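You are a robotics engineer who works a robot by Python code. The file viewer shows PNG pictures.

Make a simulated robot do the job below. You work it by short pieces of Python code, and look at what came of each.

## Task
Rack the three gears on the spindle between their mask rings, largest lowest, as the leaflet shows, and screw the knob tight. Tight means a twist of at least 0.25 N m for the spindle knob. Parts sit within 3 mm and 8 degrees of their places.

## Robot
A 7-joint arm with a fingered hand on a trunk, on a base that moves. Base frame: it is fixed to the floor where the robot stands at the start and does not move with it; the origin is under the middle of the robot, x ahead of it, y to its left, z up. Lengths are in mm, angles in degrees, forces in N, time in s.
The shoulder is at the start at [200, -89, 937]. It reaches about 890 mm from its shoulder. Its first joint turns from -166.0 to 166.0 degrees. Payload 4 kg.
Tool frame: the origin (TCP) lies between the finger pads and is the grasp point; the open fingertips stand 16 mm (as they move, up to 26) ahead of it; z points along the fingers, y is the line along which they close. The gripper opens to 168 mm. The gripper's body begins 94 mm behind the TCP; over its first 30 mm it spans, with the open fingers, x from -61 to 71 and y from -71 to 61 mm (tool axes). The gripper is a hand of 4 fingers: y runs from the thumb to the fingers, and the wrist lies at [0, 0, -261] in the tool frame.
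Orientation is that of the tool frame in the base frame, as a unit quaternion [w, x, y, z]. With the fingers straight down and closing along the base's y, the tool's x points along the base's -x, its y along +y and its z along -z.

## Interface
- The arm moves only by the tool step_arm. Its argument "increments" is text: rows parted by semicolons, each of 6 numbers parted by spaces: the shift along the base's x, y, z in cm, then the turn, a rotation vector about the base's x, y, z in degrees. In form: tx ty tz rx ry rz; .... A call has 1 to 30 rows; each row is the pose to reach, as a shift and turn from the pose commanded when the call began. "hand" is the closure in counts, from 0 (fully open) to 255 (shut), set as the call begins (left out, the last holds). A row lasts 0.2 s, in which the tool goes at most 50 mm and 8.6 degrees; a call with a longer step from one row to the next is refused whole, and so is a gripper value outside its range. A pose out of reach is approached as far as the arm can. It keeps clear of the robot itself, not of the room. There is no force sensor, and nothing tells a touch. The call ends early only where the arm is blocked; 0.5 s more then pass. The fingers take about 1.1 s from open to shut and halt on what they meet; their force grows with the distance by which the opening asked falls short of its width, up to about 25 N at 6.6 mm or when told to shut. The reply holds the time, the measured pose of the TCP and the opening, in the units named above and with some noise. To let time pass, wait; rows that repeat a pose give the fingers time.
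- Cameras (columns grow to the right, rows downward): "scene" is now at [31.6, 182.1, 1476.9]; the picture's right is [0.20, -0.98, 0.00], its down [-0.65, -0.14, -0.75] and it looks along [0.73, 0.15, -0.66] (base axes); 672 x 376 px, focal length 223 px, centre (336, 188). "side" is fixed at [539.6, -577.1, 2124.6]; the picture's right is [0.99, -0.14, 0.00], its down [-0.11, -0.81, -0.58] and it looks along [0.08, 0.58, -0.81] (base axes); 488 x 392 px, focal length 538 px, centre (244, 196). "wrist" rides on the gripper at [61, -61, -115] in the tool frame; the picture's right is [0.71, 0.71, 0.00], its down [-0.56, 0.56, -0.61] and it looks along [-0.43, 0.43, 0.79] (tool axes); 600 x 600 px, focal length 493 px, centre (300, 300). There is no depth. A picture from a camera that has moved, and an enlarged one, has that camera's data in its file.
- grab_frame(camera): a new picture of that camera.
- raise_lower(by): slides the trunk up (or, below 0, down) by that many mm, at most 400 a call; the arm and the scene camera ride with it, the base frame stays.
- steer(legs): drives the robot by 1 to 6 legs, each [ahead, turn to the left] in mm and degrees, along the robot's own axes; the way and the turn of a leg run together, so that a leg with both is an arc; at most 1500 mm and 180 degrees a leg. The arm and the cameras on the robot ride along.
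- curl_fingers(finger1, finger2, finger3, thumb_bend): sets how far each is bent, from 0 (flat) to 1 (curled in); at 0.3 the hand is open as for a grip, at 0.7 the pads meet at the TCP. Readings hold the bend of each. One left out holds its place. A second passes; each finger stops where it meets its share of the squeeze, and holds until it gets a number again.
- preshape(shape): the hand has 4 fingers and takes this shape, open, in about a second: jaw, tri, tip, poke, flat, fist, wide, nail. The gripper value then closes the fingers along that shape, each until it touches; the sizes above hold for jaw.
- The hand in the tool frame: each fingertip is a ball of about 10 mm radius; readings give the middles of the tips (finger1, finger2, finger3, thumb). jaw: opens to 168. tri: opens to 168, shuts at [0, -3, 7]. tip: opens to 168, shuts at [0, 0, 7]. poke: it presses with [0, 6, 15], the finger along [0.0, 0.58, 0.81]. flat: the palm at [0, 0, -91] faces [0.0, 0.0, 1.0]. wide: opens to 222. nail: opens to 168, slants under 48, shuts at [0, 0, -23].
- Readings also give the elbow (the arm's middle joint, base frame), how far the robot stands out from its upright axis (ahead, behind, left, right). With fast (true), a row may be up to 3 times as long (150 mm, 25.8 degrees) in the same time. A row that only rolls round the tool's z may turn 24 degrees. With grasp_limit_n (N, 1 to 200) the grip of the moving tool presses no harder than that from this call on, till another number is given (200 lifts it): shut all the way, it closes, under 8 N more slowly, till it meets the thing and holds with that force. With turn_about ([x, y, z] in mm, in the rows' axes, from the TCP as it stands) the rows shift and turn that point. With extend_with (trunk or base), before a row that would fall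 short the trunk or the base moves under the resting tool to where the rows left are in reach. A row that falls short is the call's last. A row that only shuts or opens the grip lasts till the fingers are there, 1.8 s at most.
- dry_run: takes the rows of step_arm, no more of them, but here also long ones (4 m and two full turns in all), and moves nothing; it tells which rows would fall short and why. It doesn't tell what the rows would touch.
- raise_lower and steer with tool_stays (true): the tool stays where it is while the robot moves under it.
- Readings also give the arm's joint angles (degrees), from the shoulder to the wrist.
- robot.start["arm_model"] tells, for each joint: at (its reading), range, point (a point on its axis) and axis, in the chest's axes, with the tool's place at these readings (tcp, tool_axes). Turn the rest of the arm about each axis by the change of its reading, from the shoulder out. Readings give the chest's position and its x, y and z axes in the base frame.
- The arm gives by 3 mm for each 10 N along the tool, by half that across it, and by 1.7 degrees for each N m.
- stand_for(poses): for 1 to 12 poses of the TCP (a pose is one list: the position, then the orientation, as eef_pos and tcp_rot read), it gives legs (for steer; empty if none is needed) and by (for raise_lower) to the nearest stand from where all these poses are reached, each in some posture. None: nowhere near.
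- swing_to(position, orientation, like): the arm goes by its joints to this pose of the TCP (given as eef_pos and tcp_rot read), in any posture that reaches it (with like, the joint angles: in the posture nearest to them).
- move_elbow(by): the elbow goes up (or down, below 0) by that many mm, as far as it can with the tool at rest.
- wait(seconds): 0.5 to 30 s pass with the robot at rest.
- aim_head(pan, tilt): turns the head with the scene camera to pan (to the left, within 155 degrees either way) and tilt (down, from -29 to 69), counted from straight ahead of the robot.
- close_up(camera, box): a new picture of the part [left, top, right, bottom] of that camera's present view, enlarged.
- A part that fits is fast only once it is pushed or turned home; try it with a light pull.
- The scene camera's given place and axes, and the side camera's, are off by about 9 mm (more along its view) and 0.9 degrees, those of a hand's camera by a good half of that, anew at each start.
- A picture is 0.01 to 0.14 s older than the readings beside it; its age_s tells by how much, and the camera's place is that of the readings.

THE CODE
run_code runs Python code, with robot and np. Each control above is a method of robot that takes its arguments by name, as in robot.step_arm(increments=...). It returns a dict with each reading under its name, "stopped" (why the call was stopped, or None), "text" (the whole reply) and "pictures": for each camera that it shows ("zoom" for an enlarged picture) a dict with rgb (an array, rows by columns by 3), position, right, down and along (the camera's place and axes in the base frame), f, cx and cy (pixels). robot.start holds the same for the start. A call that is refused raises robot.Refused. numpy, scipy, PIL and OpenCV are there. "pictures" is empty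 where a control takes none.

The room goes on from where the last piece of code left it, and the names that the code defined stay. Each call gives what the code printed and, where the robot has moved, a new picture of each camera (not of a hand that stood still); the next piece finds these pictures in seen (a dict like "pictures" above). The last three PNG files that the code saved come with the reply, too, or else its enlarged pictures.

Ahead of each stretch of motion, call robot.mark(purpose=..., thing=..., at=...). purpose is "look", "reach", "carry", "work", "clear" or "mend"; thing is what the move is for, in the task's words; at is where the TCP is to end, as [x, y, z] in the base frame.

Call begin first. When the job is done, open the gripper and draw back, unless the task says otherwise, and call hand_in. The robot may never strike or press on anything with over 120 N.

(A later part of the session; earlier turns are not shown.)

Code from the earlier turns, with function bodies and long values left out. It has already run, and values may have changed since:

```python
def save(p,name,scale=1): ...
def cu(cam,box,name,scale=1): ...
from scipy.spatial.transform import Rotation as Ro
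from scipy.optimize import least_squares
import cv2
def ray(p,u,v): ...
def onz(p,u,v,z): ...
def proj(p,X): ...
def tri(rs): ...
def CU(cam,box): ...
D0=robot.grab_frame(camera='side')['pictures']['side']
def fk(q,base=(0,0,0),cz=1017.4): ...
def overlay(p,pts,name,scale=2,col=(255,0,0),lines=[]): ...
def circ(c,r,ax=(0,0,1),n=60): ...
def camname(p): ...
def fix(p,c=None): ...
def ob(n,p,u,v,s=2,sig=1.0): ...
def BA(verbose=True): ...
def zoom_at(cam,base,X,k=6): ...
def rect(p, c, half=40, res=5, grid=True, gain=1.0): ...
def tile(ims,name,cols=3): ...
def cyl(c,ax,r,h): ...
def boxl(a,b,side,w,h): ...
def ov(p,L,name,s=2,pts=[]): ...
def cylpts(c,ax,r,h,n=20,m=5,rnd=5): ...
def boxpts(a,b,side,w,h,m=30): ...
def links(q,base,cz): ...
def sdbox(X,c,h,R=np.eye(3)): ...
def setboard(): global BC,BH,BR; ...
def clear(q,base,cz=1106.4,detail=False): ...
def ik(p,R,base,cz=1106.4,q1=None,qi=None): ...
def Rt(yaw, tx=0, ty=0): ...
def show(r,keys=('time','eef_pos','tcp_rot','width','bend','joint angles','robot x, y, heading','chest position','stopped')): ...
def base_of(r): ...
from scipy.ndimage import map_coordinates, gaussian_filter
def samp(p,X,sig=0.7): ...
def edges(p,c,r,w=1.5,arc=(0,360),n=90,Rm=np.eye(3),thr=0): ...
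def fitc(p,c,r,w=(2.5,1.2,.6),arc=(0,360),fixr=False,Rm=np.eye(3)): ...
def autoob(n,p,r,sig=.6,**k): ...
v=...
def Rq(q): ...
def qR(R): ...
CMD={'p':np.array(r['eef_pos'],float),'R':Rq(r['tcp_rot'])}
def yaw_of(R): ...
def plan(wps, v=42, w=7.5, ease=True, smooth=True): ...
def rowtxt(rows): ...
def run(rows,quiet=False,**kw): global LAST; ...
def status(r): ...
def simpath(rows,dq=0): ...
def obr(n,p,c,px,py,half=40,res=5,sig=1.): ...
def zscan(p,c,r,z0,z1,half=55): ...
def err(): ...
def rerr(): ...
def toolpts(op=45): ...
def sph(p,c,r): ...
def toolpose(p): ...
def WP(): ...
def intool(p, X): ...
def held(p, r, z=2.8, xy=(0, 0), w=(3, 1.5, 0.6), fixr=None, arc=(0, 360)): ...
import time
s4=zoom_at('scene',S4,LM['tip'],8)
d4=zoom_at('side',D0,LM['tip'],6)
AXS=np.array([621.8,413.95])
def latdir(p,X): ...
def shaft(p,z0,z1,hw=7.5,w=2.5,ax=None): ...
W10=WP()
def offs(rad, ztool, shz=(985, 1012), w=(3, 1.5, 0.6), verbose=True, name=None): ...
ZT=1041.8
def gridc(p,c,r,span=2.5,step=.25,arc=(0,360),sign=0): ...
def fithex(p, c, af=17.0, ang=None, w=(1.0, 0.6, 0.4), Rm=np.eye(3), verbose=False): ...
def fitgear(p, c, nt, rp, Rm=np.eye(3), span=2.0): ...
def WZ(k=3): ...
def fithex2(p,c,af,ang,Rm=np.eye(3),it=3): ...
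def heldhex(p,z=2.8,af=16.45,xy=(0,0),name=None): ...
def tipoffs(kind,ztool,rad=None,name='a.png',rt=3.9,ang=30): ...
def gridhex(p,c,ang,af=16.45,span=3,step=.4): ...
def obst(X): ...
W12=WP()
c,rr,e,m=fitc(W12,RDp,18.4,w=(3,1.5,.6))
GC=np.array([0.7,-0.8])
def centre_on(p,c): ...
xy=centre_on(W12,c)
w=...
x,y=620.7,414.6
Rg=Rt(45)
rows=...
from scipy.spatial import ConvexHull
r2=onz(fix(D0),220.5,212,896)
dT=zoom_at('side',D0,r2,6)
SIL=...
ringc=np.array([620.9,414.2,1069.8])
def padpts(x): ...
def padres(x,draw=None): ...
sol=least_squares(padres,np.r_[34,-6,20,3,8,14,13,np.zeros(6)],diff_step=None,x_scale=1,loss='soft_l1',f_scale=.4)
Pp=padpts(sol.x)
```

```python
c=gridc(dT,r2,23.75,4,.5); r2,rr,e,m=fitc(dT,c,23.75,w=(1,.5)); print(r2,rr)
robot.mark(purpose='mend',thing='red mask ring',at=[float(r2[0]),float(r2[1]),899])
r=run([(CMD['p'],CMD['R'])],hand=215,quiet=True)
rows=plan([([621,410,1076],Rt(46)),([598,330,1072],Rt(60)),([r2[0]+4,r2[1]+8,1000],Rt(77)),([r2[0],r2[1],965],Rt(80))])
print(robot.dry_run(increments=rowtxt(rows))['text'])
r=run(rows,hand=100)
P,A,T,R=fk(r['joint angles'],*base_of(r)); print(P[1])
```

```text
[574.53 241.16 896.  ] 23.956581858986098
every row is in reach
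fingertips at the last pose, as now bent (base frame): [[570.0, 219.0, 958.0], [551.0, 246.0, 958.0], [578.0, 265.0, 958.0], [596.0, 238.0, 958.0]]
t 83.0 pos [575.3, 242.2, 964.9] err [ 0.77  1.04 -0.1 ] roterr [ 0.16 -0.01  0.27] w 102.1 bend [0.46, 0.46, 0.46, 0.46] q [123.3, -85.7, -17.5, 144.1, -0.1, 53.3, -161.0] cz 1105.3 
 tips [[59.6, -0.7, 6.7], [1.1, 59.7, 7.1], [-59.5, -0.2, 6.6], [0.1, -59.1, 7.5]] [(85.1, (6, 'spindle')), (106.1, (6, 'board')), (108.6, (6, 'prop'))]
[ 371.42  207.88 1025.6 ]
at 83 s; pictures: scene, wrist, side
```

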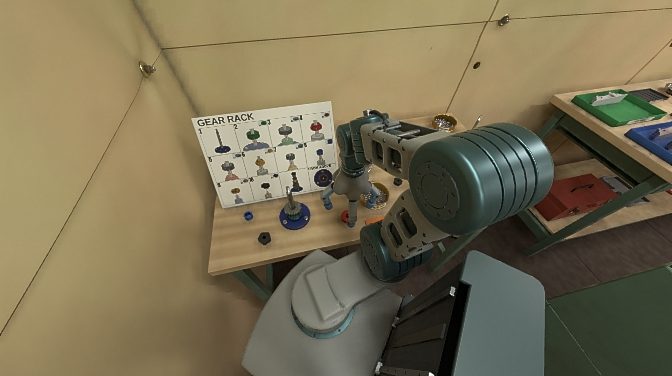

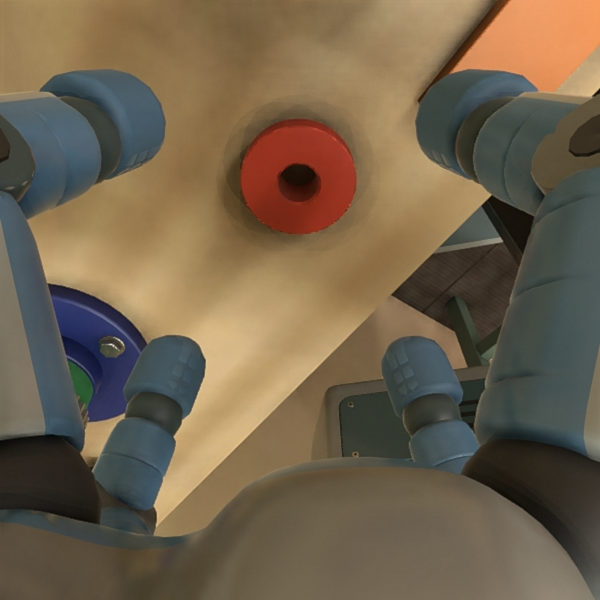

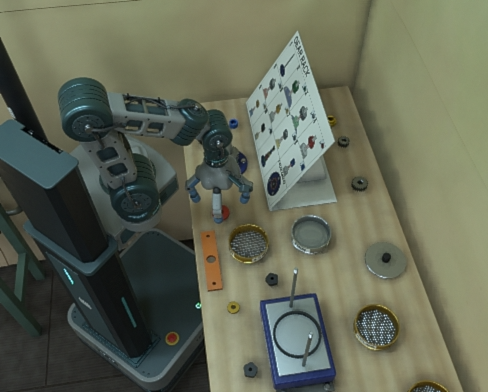

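```python
r=robot.preshape(shape='tip'); LAST=r; status(r)
W13=WP(); c=gridc(W13,r2,23.75,4,.5); c,rr,e,m=fitc(W13,c,23.75,w=(1,.5)); print(c,rr,e,intool(W13,c))
tw=np.array(r['fingertips'])@CMD['R'].T+CMD['p']; print(tw)
print('sieve',fitc(D0,onz(fix(D0),248,241,912),53,w=(6,3)))
```

```text
t 83.9 pos [575.4, 242.2, 964.9] err [ 0.87  1.04 -0.1 ] roterr [ 0.07 -0.09  0.18] w 167.0 bend [0.06, 0.3, 0.08, 0.3] q [123.3, -85.7, -17.5, 144.1, -0.1, 53.4, -161.0] cz 1105.3 
 tips [[123.3, 0.7, -11.1], [0.3, 92.8, 6.6], [-121.1, -0.8, -9.7], [0.1, -93.0, 6.9]] [(85.1, (6, 'spindle')), (106.4, (6, 'board')), (108.9, (6, 'prop'))]
[575.46 239.6  896.  ] 23.796666290250368 0.11036136809219901 [ 1.24  0.86 69.32]
[[552.43 119.85 976.1 ]
 [483.08 256.97 958.4 ]
 [596.34 360.28 974.7 ]
 [666.1  224.91 958.1 ]]
sieve (array([632.96, 130.9 , 912.  ]), np.float64(49.025535277498555), 0.6533614933986521, 79)
at 84 s; pictures: scene, wrist, side
```

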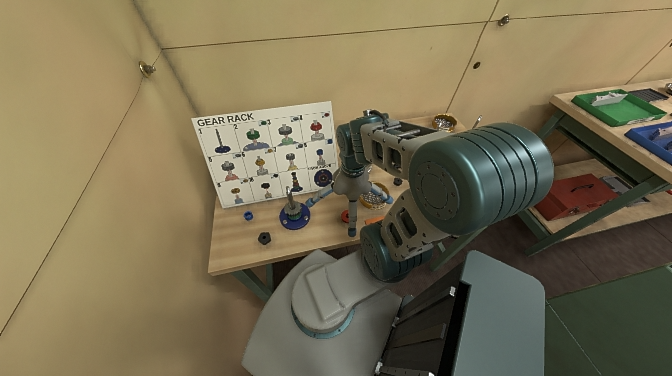

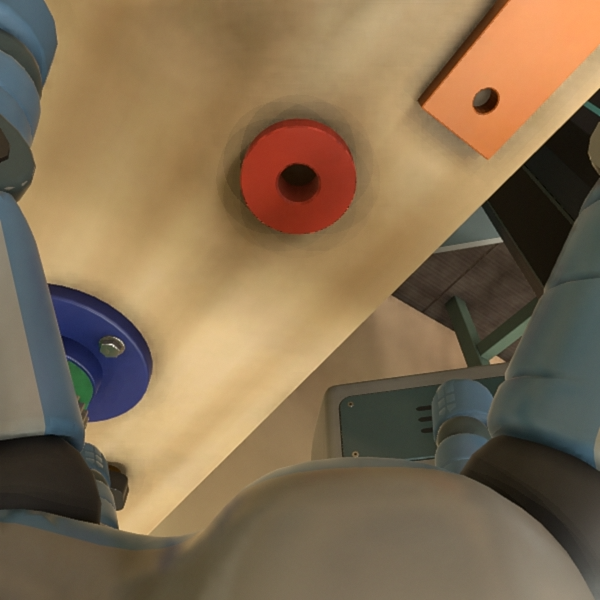

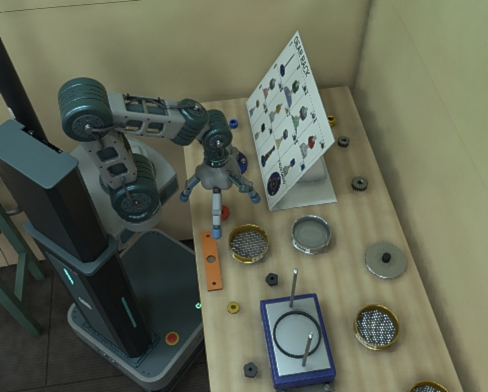

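```python
xy=centre_on(W13,onz(fix(W13),*proj(fix(W13),c),896.5))
r=run(plan([([*xy,899.2],CMD['R'])],v=20),hand=160)
w=WZ(); print(held(w,23.75,z=3.5,fixr=23.75,w=(3,1.5,.6))); save(w,'a.png')
```

```text
t 85.4 pos [572.0, 239.7, 900.7] err [-0.93 -1.02  1.5 ] roterr [ 0.07 -0.09  0.18] w 71.5 bend [0.05, 0.52, 0.04, 0.53] q [127.4, -89.9, -3.8, 147.8, -0.1, 36.0, -160.9] cz 1105.3 
 tips [[125.0, 0.6, -13.3], [-0.5, 47.0, 6.9], [-124.8, 0.0, -13.5], [-0.3, -44.8, 7.5]] [(76.7, (6, 'board')), (78.7, (6, 'prop')), (86.6, (6, 'spindle'))]
(array([ 0.24, -2.77,  3.92]), 23.67, 0.05)
at 85 s; pictures: scene, wrist, side, a.png
```

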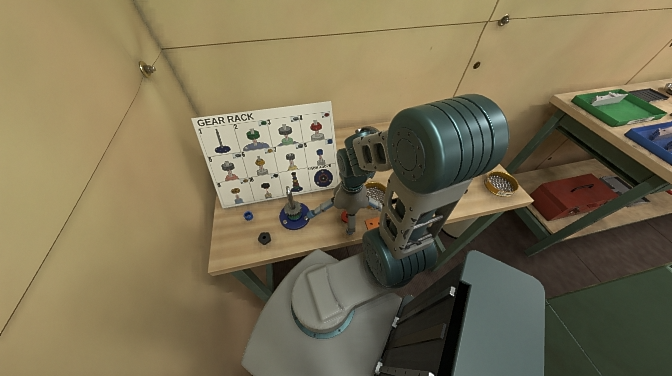

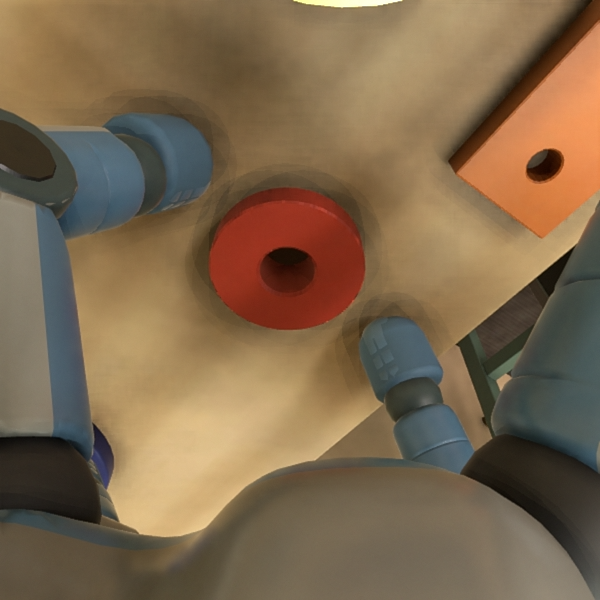

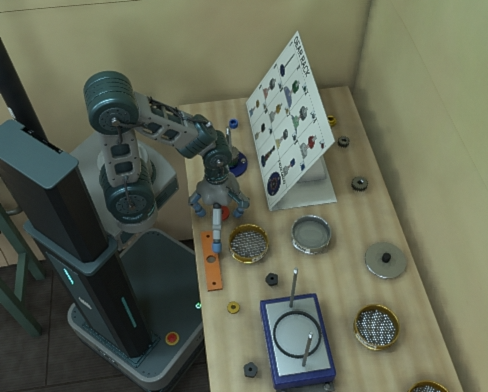

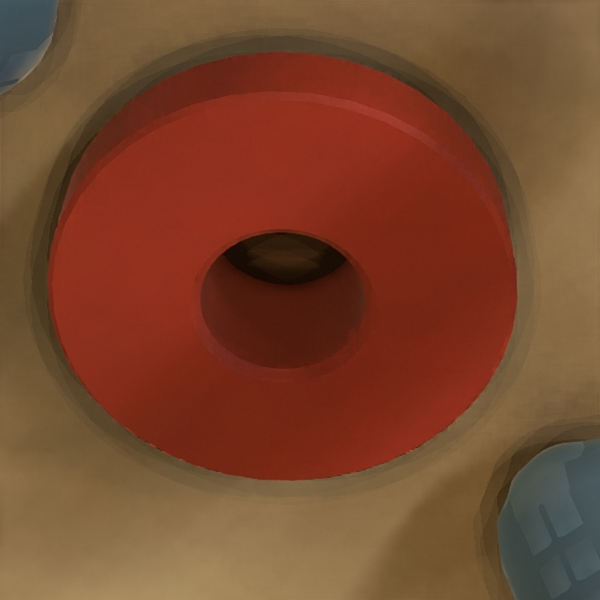

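```python
r=run([(CMD['p']+CMD['R']@np.array([-0.3,-2.0,0]),CMD['R'])],quiet=True)
r=run([(CMD['p'],CMD['R'])],hand=255,grasp_limit_n=6)
w=WZ(); print(held(w,23.75,z=3.9,fixr=23.75,w=(3,1.5,.6)))
r=run([(CMD['p']+[0,0,5],CMD['R']),(CMD['p']+[0,0,12],CMD['R'])])
for i in range(2):
    w=WZ(); print(held(w,23.75,z=3.9,fixr=23.75,w=(3,1.5,.6))); time.sleep(0.5)
save(w,'a.png')
S=robot.grab_frame(camera='scene')['pictures']['scene']; s=zoom_at('scene',S,CMD['p'],8); save(s,'b.png',2)
```

```text
t 87.7 pos [573.6, 241.9, 899.1] err [-1.35  1.24 -0.1 ] roterr [ 0.07 -0.09  0.02] w 46.1 bend [0.12, 0.59, 0.12, 0.6] q [127.2, -89.7, -3.6, 147.5, -0.1, 36.0, -160.9] cz 1105.3 
 tips [[115.8, 0.3, -5.3], [-0.3, 31.8, 5.6], [-114.9, 0.3, -5.1], [-0.1, -30.0, 5.8]] [(75.0, (6, 'board')), (78.2, (6, 'prop')), (85.4, (6, 'spindle'))]
(array([1.04, 0.1 , 3.16]), 23.89, 0.05)
t 88.6 pos [574.1, 241.0, 911.1] err [-0.85  0.34 -0.1 ] roterr [ 0.15 -0.18  0.02] w 45.6 bend [0.25, 0.59, 0.24, 0.6] q [127.2, -90.0, -6.1, 146.8, 0.0, 39.2, -160.7] cz 1105.3 
 tips [[100.0, -0.4, 4.6], [-0.3, 31.8, 5.6], [-101.1, -0.1, 3.3], [-0.1, -30.0, 5.8]] [(81.2, (6, 'board')), (83.1, (6, 'prop')), (84.8, (6, 'spindle'))]
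(array([ 1.1 , -0.03,  3.28]), 23.87, 0.09)
(array([ 1.12, -0.04,  3.25]), 23.88, 0.08)
at 89 s; pictures: scene, wrist, side, a.png, b.png
```

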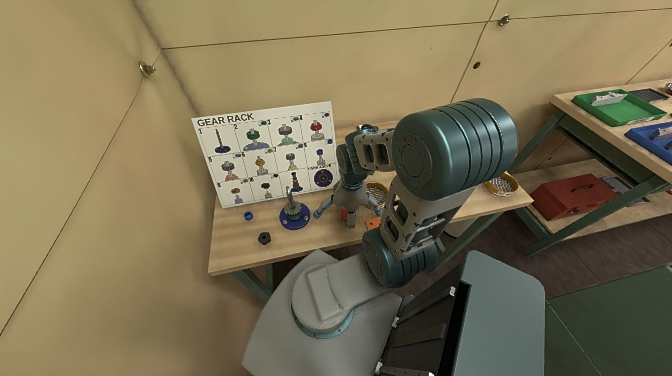

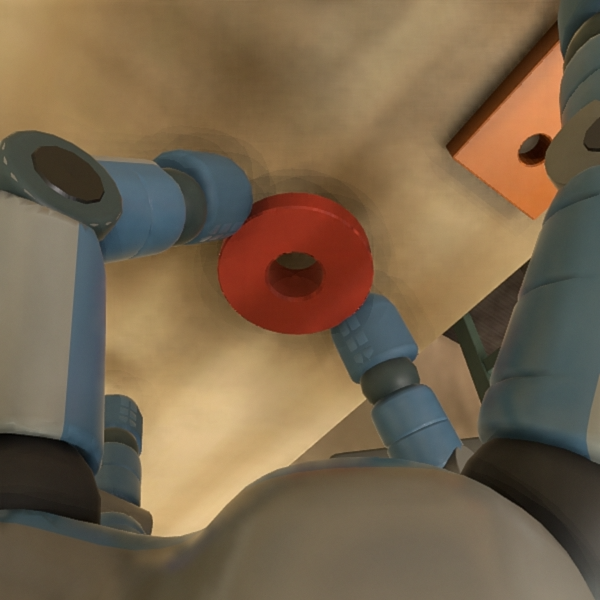

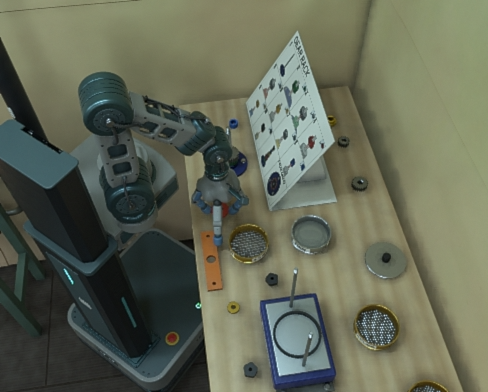

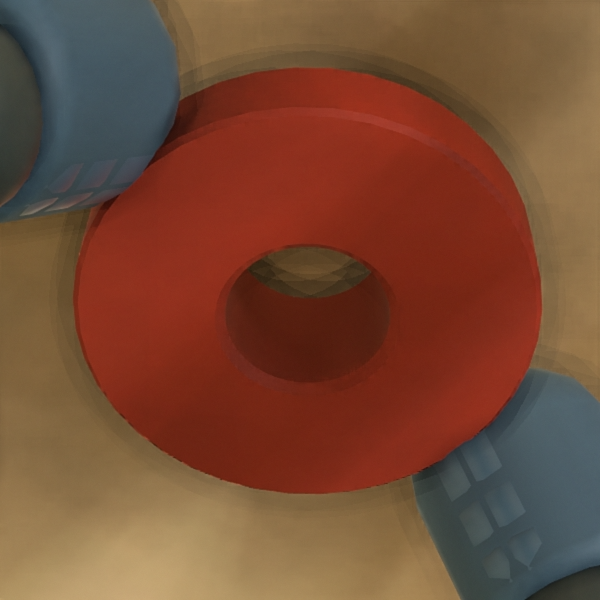

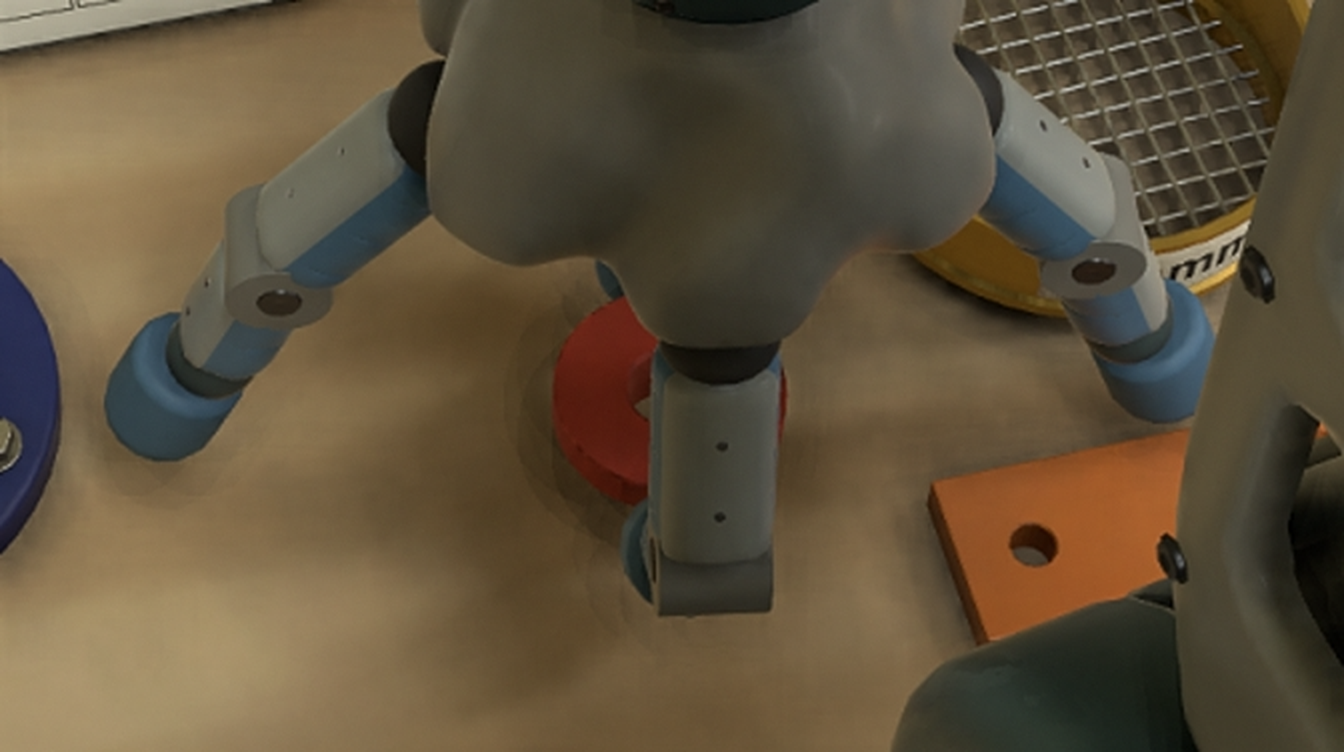

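```python
r=robot.wait(seconds=1.0); LAST=r; status(r)
w=WZ(); print(held(w,23.75,z=3.9,fixr=23.75,w=(3,1.5,.6)))
```

```text
t 89.6 pos [574.1, 241.1, 910.9] err [-0.85  0.44 -0.3 ] roterr [ 0.07 -0.09  0.02] w 45.2 bend [0.28, 0.59, 0.27, 0.6] q [127.2, -90.0, -6.1, 146.8, -0.1, 39.2, -160.7] cz 1105.3 
 tips [[97.0, 0.1, 5.2], [-0.3, 31.8, 5.6], [-97.0, 0.3, 5.1], [-0.1, -30.0, 5.8]] [(81.2, (6, 'board')), (83.0, (6, 'prop')), (84.5, (6, 'spindle'))]
(array([ 1.09, -0.01,  3.34]), 23.86, 0.09)
at 90 s; pictures: scene, wrist, side, 220_zoom.png
```

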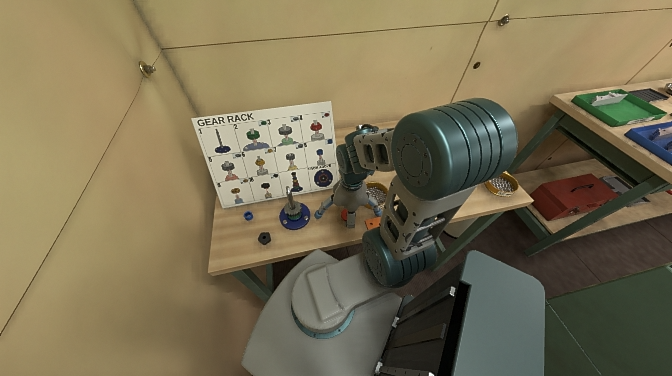

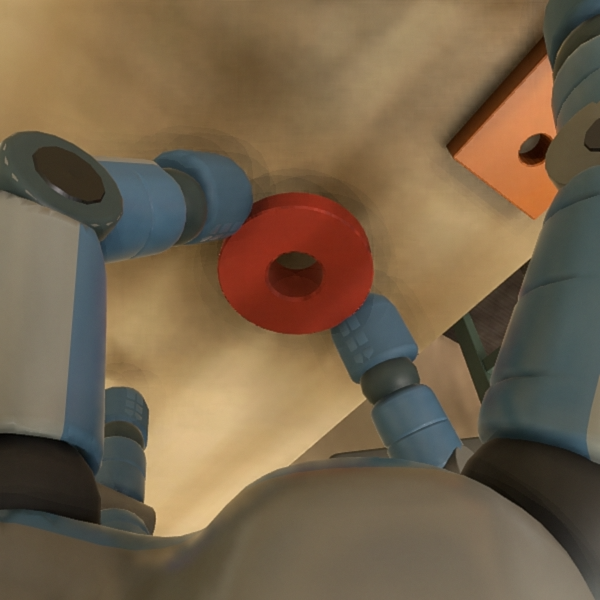

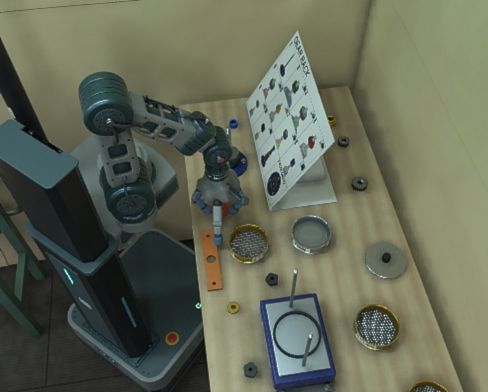

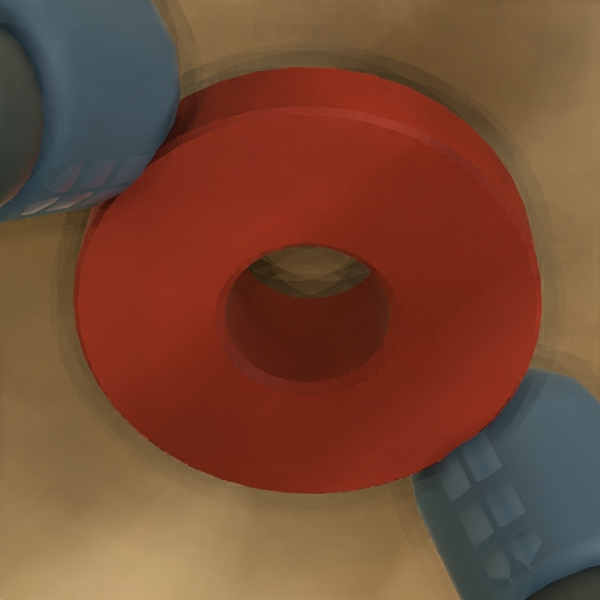

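```python
YW=50; Rg=Rt(YW); E=np.array([np.cos(np.radians(YW)),np.sin(np.radians(YW)),0]); Fv=np.array([-E[1],E[0],0])
PEG=np.array([622.0,412.9,1041.8]); Otool=np.array([1.1,0,7.4])
def tcp_for(oe,oz,of=0): return PEG+E*oe+Fv*of+[0,0,oz]-Rg@Otool
pa=tcp_for(-18.5,15.5); print(pa)
rows=plan([([576,245,990],Rt(76)),([585,290,1066],Rt(64)),([604,380,1078],Rt(52)),(pa+[0,0,6],Rg),(pa,Rg)],v=24)
print(len(rows),robot.dry_run(increments=rowtxt(rows))['text'])
r=run(rows)
def three(name,X=None,k=(2.5,8,6)):
    W=WP();S=robot.grab_frame(camera='scene')['pictures']['scene'];T,R=toolpose(W);X=T+R@np.array([0,0,9.]) if X is None else X
    ps=[zoom_at('wrist',W,X,k[0]),zoom_at('scene',S,X,k[1]),zoom_at('side',D0,X,k[2])];showp(ps,name);return ps
def showp(ps,name,L=[]):
    ims=[]
    for p in ps:
        im=np.asarray(p['rgb']).astype(np.uint8);h,w_=im.shape[:2];m=min(h,w_);m=m if h==600 else int(m*.8);x0,y0=(w_-m)//2,(h-m)//2
        im=cv2.resize(im[y0:y0+m,x0:x0+m],(600,600),interpolation=cv2.INTER_CUBIC);im=(255*(im/255.)**.75).astype(np.uint8)
        for Ls in L: cv2.polylines(im,[(((proj(fix(p),Ls)-[x0,y0])*600/m-.5)*16).astype(np.int32)],False,(0,255,255),1,cv2.LINE_AA,4)
        ims.append(im)
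    tile(ims,name)
ps=three('a.png'); print(held(ps[0],23.75,z=3.9,fixr=23.75,w=(3,1.5,.6)))
```

```text
[ 610.82  399.57 1064.7 ]
14 would fall short: row 5 (row 5: the arm would meet the robot's body; short by 11.0 mm and 1.0 degrees; another posture of the arm reaches the last pose; with extend_with the robot looks for a place from which the rows are in reach)
fingertips at the last pose, as now bent (base frame): [[548.0, 326.0, 1060.0], [586.0, 421.0, 1059.0], [672.0, 475.0, 1059.0], [633.0, 381.0, 1059.0]]
t 90.9 pos [575.1, 246.1, 991.8] err [ -35.72 -153.47  -72.9 ] roterr [-0.16 -0.2  25.46] w 45.3 bend [0.28, 0.59, 0.27, 0.6] q [126.7, -90.7, -18.1, 138.5, 0.3, 59.5, -155.2] cz 1105.3 
 tips [[97.0, 0.1, 5.2], [-0.3, 31.8, 5.6], [-97.0, 0.3, 5.1], [-0.1, -30.0, 5.8]] [(80.4, (6, 'spindle')), (119.6, (6, 'board')), (122.1, (6, 'prop'))]
(array([0.66, 0.42, 3.91]), 23.75, 0.08)
at 91 s; pictures: scene, wrist, side, a.png
```

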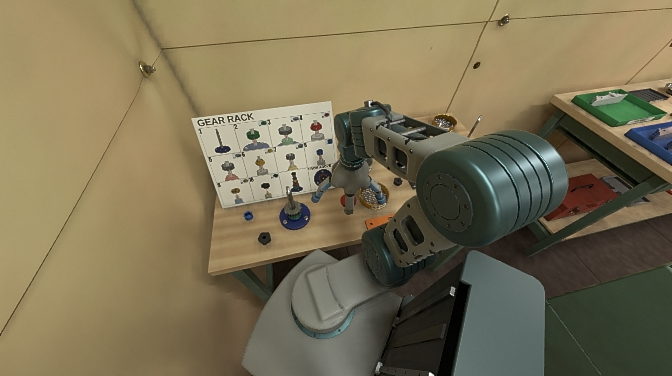

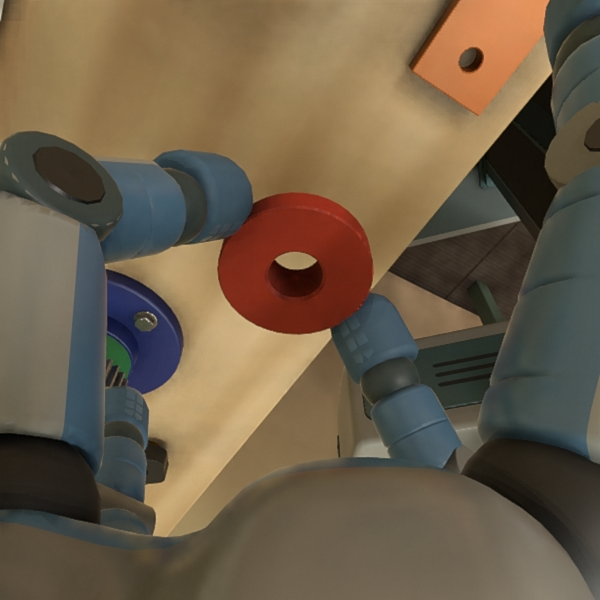

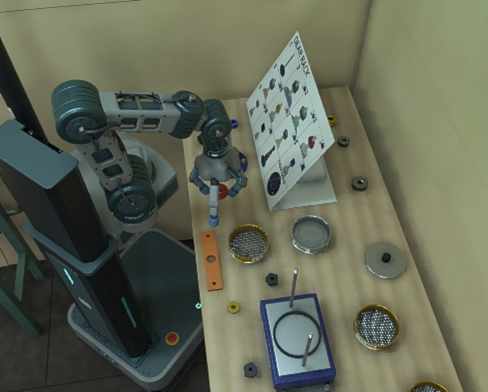

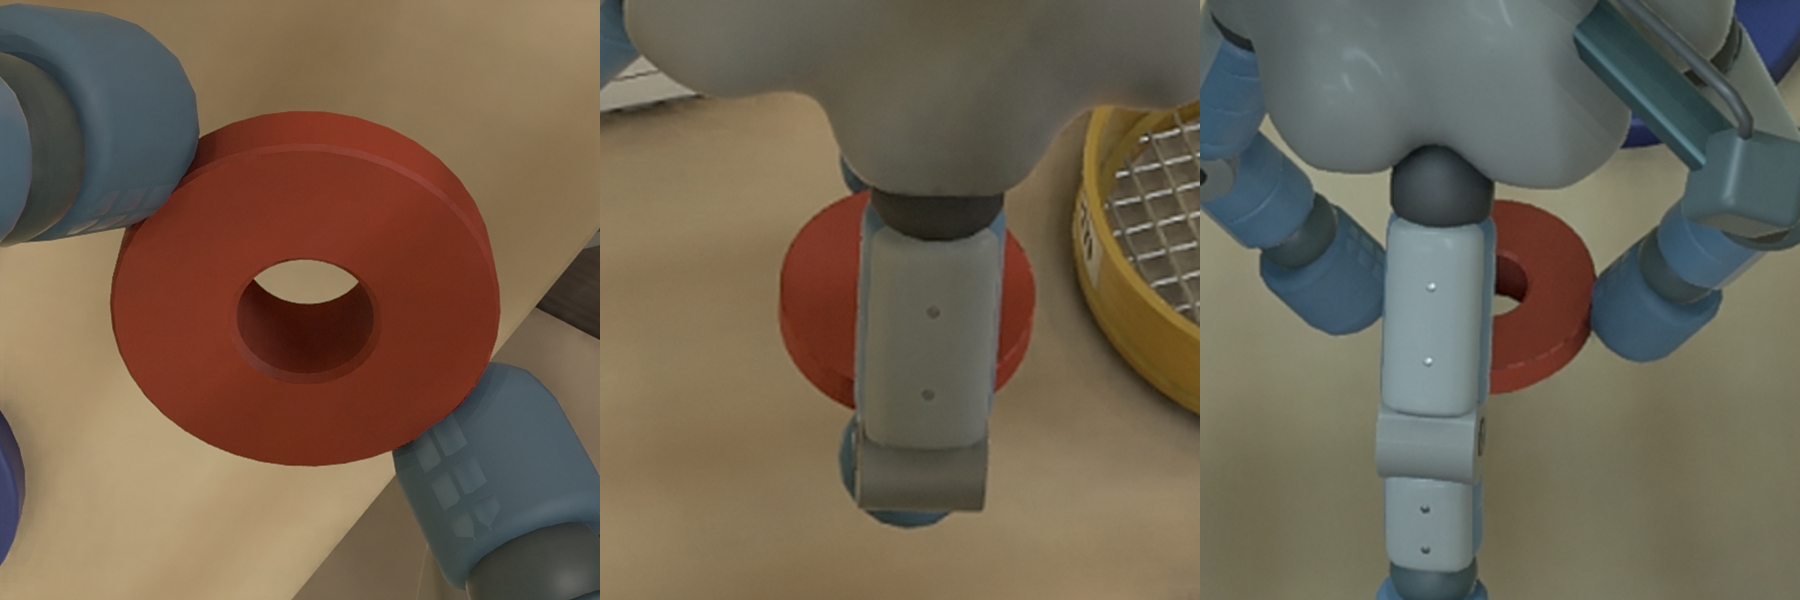

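```python
print(LAST['text'])
t=robot.dry_run(increments='0 0 0 0 0 0')['text']; print(t)
print(np.array(LAST['fingertips'])@Rq(LAST['tcp_rot']).T+LAST['eef_pos'])
```

```text
time: 90.9
eef_pos: [575.1, 246.1, 991.8]
tcp_rot: [0.001, -0.612, 0.791, -0.002]
width: 45.3
shape: tip
bend: [0.28, 0.59, 0.27, 0.6]
fingertips: [[97.0, 0.1, 5.2], [-0.3, 31.8, 5.6], [-97.0, 0.3, 5.1], [-0.1, -30.0, 5.8]]
joint angles: [126.7, -90.7, -18.1, 138.5, 0.3, 59.5, -155.2]
elbow: [314.1, 197.0, 1367.9]
out of reach, approached as far as the arm can: row 5 (row 5: the arm would meet the robot's body; short by 21.0 mm and 3.0 degrees)
joints allow a turn about the tool's z of: [10.0, -10.0]
trunk travel left (down, up): [-589.0, 1.0]
robot x, y, heading: [293.0, 327.5, 46.4]
stands out: [260.0, 263.0, 267.0, 373.0]
chest position: [291.9, 325.7, 1105.3]
chest axes: [[0.686, 0.7276, 0.0002], [-0.7276, 0.686, 0.0], [-0.0001, -0.0002, 1.0]]
head pan, tilt: [-60.0, 52.0]
every row is in reach
fingertips at the last pose, as now bent (base frame): [[552.0, 152.0, 988.0], [545.0, 254.0, 987.0], [600.0, 340.0, 987.0], [605.0, 239.0, 987.0]]
[[550.67 152.22 986.68]
 [544.42 254.36 986.06]
 [599.19 340.06 986.61]
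 [604.19 238.65 986.13]]
at 91 s; pictures: scene, wrist, side
```

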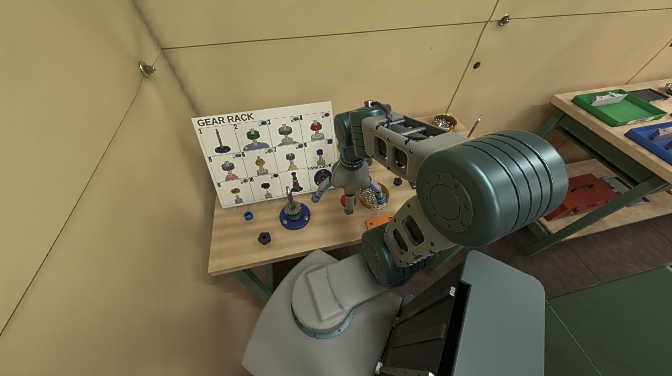

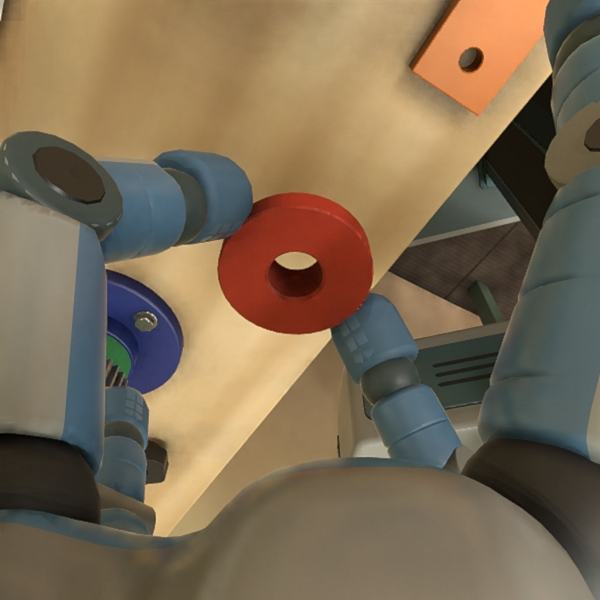

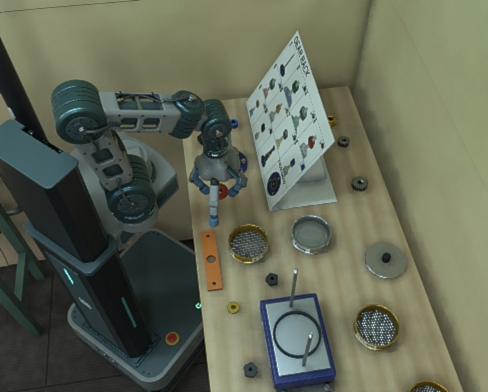

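```python
def sync():
    d=robot.dry_run(increments='0 0 0 0 0 0');tw=np.array(d['fingertips at the last pose, as now bent (base frame)'],float)
    CMD['R']=Rt(yaw_of(Rq(LAST['tcp_rot'])));CMD['p']=tw.mean(0)-CMD['R']@np.mean(LAST['fingertips'],0)
def run(rows,quiet=False,check=True,**kw):
    global LAST
    for i in range(0,len(rows),30):
        ch=rows[i:i+30];txt=rowtxt(ch)
        if check:
            t=robot.dry_run(increments=txt)['text']
            if not t.startswith('every row'): raise RuntimeError(t)
        r=robot.step_arm(increments=txt,**kw);LAST=r
        if r['stopped'] or 'out of reach' in r['text']:
            sync();raise RuntimeError(r['text'])
        CMD['p'],CMD['R']=ch[-1][0].copy(),ch[-1][1].copy()
    if not quiet: status(r)
    return r
sync(); print(CMD['p'],yaw_of(CMD['R']))
for wp in [([605,255,1020],[625,290,1066],[618,365,1078]),([620,255,1015],[645,290,1066],[630,365,1078])]:
    rows=plan([(wp[0],Rt(70)),(wp[1],Rt(60)),(wp[2],Rt(52)),(pa+[0,0,6],Rg),(pa,Rg)],v=24)
    t=robot.dry_run(increments=rowtxt(rows))['text'];print(len(rows),t)
    if t.startswith('every'): break
f3=[p+R@np.array([-97,0,5]) for p,R in rows]; print(np.round([[np.hypot(*(f[:2]-AXS)),f[2]] for f in f3]).tolist())
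```

```text
[576.01 246.02 992.67] 75.45843096624178
11 every row is in reach
fingertips at the last pose, as now bent (base frame): [[549.0, 325.0, 1060.0], [586.0, 420.0, 1059.0], [673.0, 474.0, 1059.0], [634.0, 381.0, 1059.0]]
[[74.0, 995.0], [70.0, 1010.0], [69.0, 1028.0], [68.0, 1045.0], [66.0, 1060.0], [59.0, 1067.0], [55.0, 1070.0], [58.0, 1073.0], [66.0, 1073.0], [77.0, 1068.0], [79.0, 1060.0]]
at 91 s; pictures: scene, wrist, side
```

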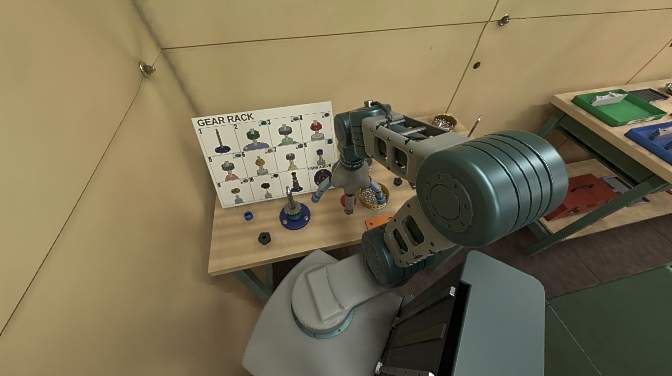

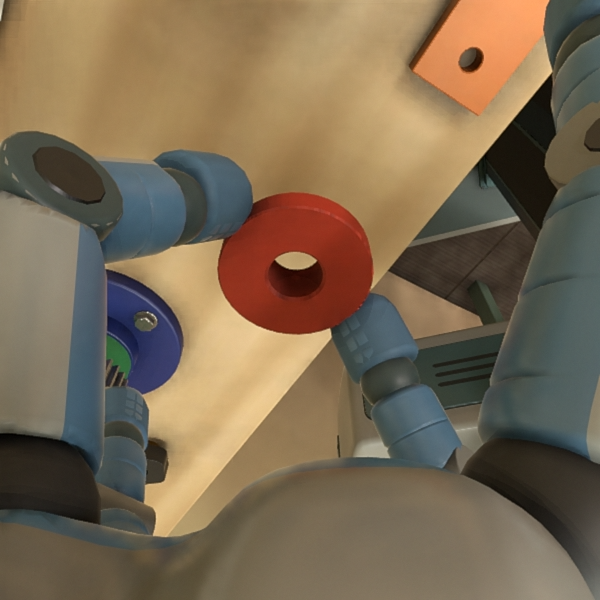

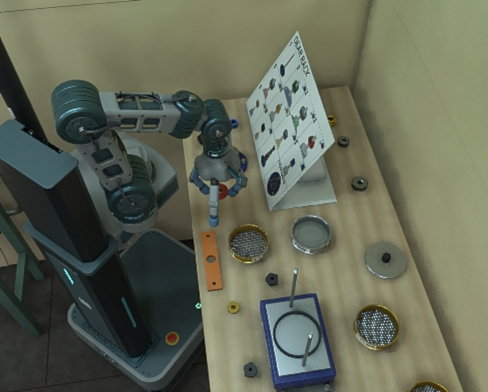

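```python
r=run(rows)
# model of the stepped ring: pose = (centre of flange mid-plane, axis w)
def ringlines(O,wv,dims=(23.75,4.15,18.4,12.85,8.3)):
    Rf,a,Rs,b,ri=dims
    return [circ(O+wv*a,Rf,wv),circ(O-wv*a,Rf,wv),circ(O-wv*b,Rs,wv),circ(O+wv*a,9.4,wv)]
ps=three('a.png'); T,R=toolpose(ps[0]); h=held(ps[0],23.75,z=3.9,fixr=23.75,w=(3,1.5,.6)); print(h,T)
O=T+R@(h[0]+[0,0,4.15]); print('O rel peg',(O-[*AXS,ZT])@np.array([E,Fv,[0,0,1]]).T)
showp(ps,'a.png',ringlines(O,np.array([0,0,1.]))+[circ([*AXS,ZT],4),circ([*AXS,1021.5],7.8)])
```

```text
t 93.6 pos [610.6, 399.7, 1064.1] err [-0.22  0.13 -0.6 ] roterr [-0.05  0.1   0.57] w 45.3 bend [0.28, 0.59, 0.27, 0.6] q [111.0, -105.4, -10.4, 116.4, 0.1, 74.0, -99.6] cz 1104.6 
 tips [[97.0, 0.1, 5.2], [-0.3, 31.8, 5.6], [-97.0, 0.3, 5.1], [-0.1, -30.0, 5.8]] [(9.8, (6, 'spindle')), (132.4, (6, 'board')), (134.9, (6, 'prop'))]
(array([ 1.16, -0.2 ,  3.09]), 23.91, 0.1) [ 611.84  400.56 1064.56]
O rel peg [-17.83  -1.19  15.52]
at 94 s; pictures: scene, wrist, side, a.png
```

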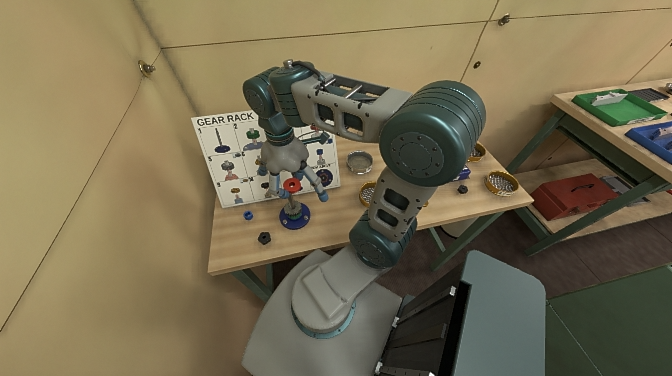

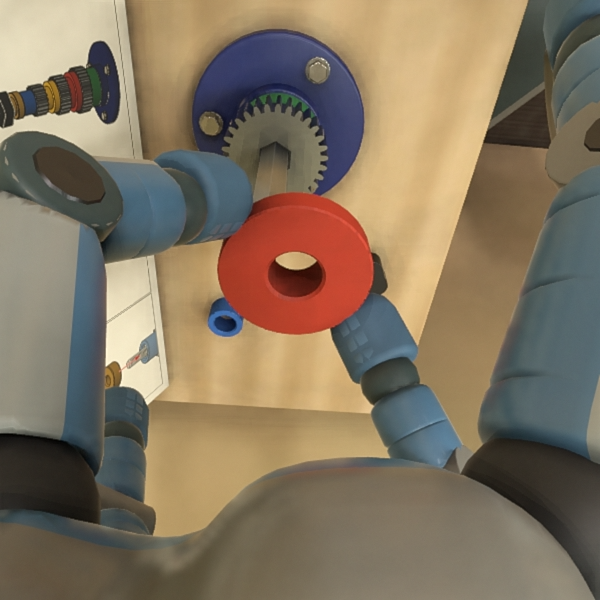

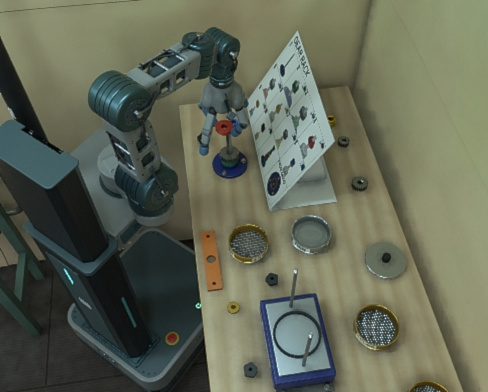

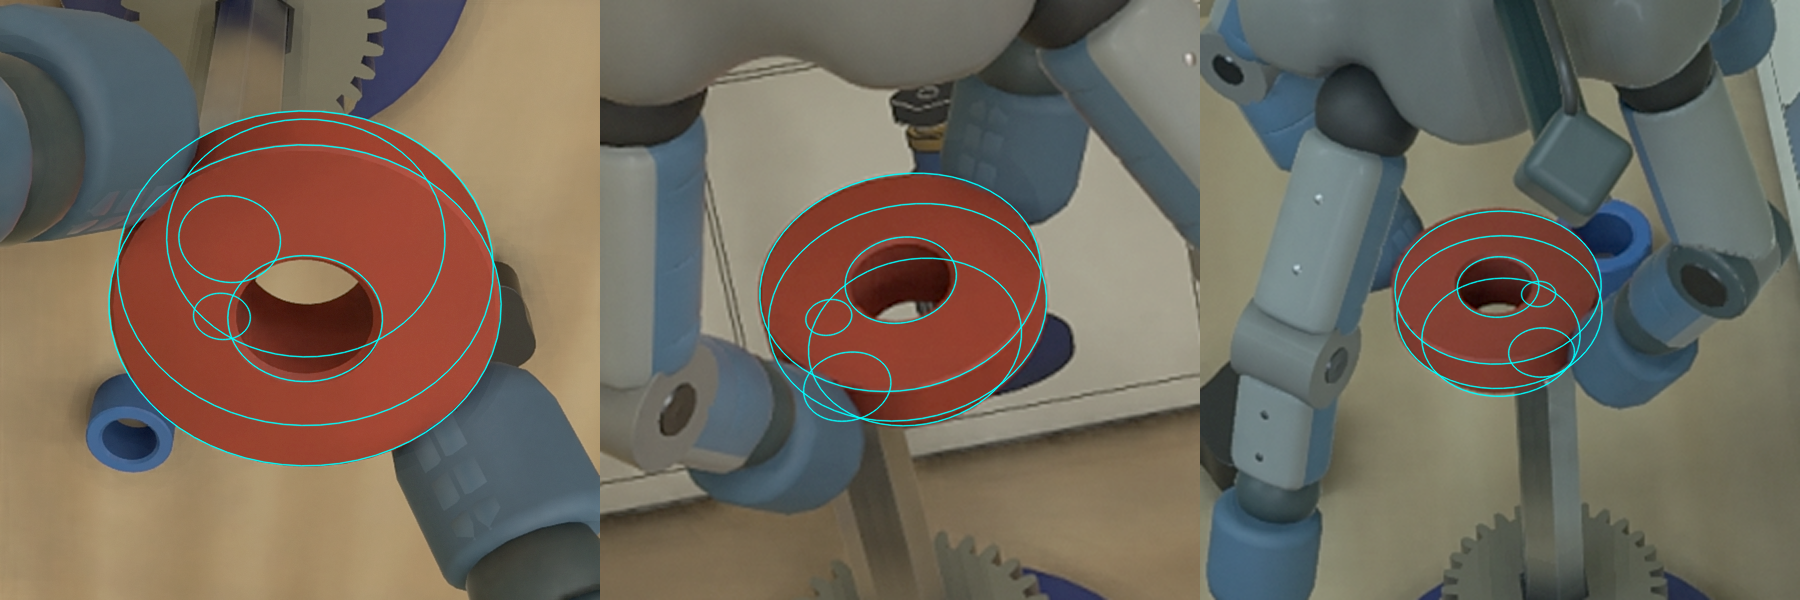

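```python
CMD['R']=Rt(yaw_of(CMD['R'])+0.45)
PEG=PEG+Fv*1.0-E*0.4
def st1(phi,u=14):
    f=np.radians(phi);return tcp_for(-4.5-(u*np.cos(f)+12.85*np.sin(f)),-0.5-(u*np.sin(f)-12.85*np.cos(f)))
r=run([(st1(f),Rg) for f in (0,8,16,25)])
def wvec(phi,psi=0):
    f,g=np.radians([phi,psi]);return (-np.sin(f)*E+np.cos(f)*np.array([0,0,1.]))*np.cos(g)+Fv*np.sin(g)
def redmask(I): return (I[...,0]-I[...,1])/(I.sum(-1)+1e-6)
def fitring(ps,O,phi,psi=0,free=(1,1,1,1,1),dims=(23.75,4.15,18.4,12.85,8.3)):
    # fit the pose so that the model's silhouette and inner edges lie on picture edges
    Rf,a,Rs,b,ri=dims;x=np.array([*O,phi,psi],float);p=ps[0];o=np.array(fix(p)['position'])
    def model(x,n=72):
        wv=wvec(x[3],x[4]);out=[];e1=np.cross(Fv,wv);e1/=np.linalg.norm(e1);e2=np.cross(wv,e1);t=np.linspace(0,2*np.pi,n,endpoint=False)[:,None];D=np.cos(t)*e1+np.sin(t)*e2
        return [(x[:3]+wv*h+D*r_,D) for r_,h in((Rf,a-.3),(Rf,-a+.3),(Rs,-b+.3),(9.4,a),(9.4,-b))],wv
    for ww in (14,8,4,2.5):
        Ms,wv=model(x);v=o-x[:3];v/=np.linalg.norm(v);top=wv@v>0;data=[]
        for j,(X,D) in enumerate(Ms):
            front=np.einsum('ij,ij->i',D,o-X)>0
            vis={0:front|top,1:front|(not top),2:(front|(not top)),3:np.full(len(X),top),4:np.full(len(X),not top)}[j]
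            if j==2 and top:
                s_=((x[:3]-wv*a-X)@wv)/((o-X)@wv);Y=X+(o-X)*s_[:,None];vis=vis&(np.linalg.norm(Y-(x[:3]-wv*a),axis=1)>Rf+.5)
            if j==1 and not top:
                s_=((x[:3]-wv*b-X)@wv)/((o-X)@wv);Y=X+(o-X)*s_[:,None];vis=vis&(np.linalg.norm(Y-(x[:3]-wv*b),axis=1)>Rs+.5)
            U=proj(fix(p),X);Tn=np.roll(U,-1,0)-np.roll(U,1,0);N=np.stack([Tn[:,1],-Tn[:,0]],1);N/=np.linalg.norm(N,axis=1)[:,None]
            s=np.linspace(-ww,ww,41);Q=U[:,None]+N[:,None]*s[None,:,None]-.5;samp(p,X)
            I=np.stack([map_coordinates(p['_sm0.7'][...,k],[Q[...,1],Q[...,0]],order=1,mode='nearest') for k in range(3)],-1)
            g=np.linalg.norm(np.gradient(I,axis=1),axis=2)/(s[1]-s[0]);k=g.argmax(1);red=redmask(I).max(1)>.2
            ok=vis&(k>0)&(k<40)&(g.max(1)>1.5)&red
            data.append((ok,U+N*s[k][:,None],N))
        def f(x):
            Ms,_=model(x);return np.concatenate([np.einsum('ij,ij->i',proj(fix(p),X)-Eg,N)[ok] for (X,D),(ok,Eg,N) in zip(Ms,data)])
        sol=least_squares(f,x,loss='cauchy',f_scale=max(ww/5,.7));x=sol.x
    return x,float(np.median(np.abs(sol.fun))),len(sol.fun)
def ringstate(phis,Ot=None,name='a.png'):
    ps=three(name);T,R=toolpose(ps[0]);O0=T+R@(Otool if Ot is None else Ot)
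    res=sorted([fitring(ps,O0,f) for f in phis],key=lambda t:t[1]/t[2]);x,e,n=res[0]
    print('O in tool',intool(ps[0],x[:3]),'phi,psi',x[3:],'res',round(e,2),n,'O rel peg',(x[:3]-[*AXS,ZT])@np.array([E,Fv,[0,0,1]]).T)
    showp(ps,name,ringlines(x[:3],wvec(*x[3:]))+[circ([*AXS,ZT],4)]);return x,ps
xr,ps=ringstate([0,10,20,30])
```

```text
t 94.6 pos [606.5, 396.3, 1054.9] err [-0.64 -0.45  0.47] roterr [ 0.15 -0.06  0.05] w 45.2 bend [0.28, 0.59, 0.27, 0.6] q [111.7, -105.9, -10.8, 118.7, 0.0, 72.0, -99.2] cz 1104.6 
 tips [[97.0, 0.1, 5.2], [-0.3, 31.8, 5.6], [-97.0, 0.3, 5.1], [-0.1, -30.0, 5.8]] [(1.1, (6, 'spindle')), (131.5, (6, 'board')), (134.0, (6, 'prop'))]
O in tool [1.28 0.09 7.18] phi,psi [21.61  1.53] res 0.66 142 O rel peg [-23.86  -0.23   4.88]
at 95 s; pictures: scene, wrist, side, a.png
```

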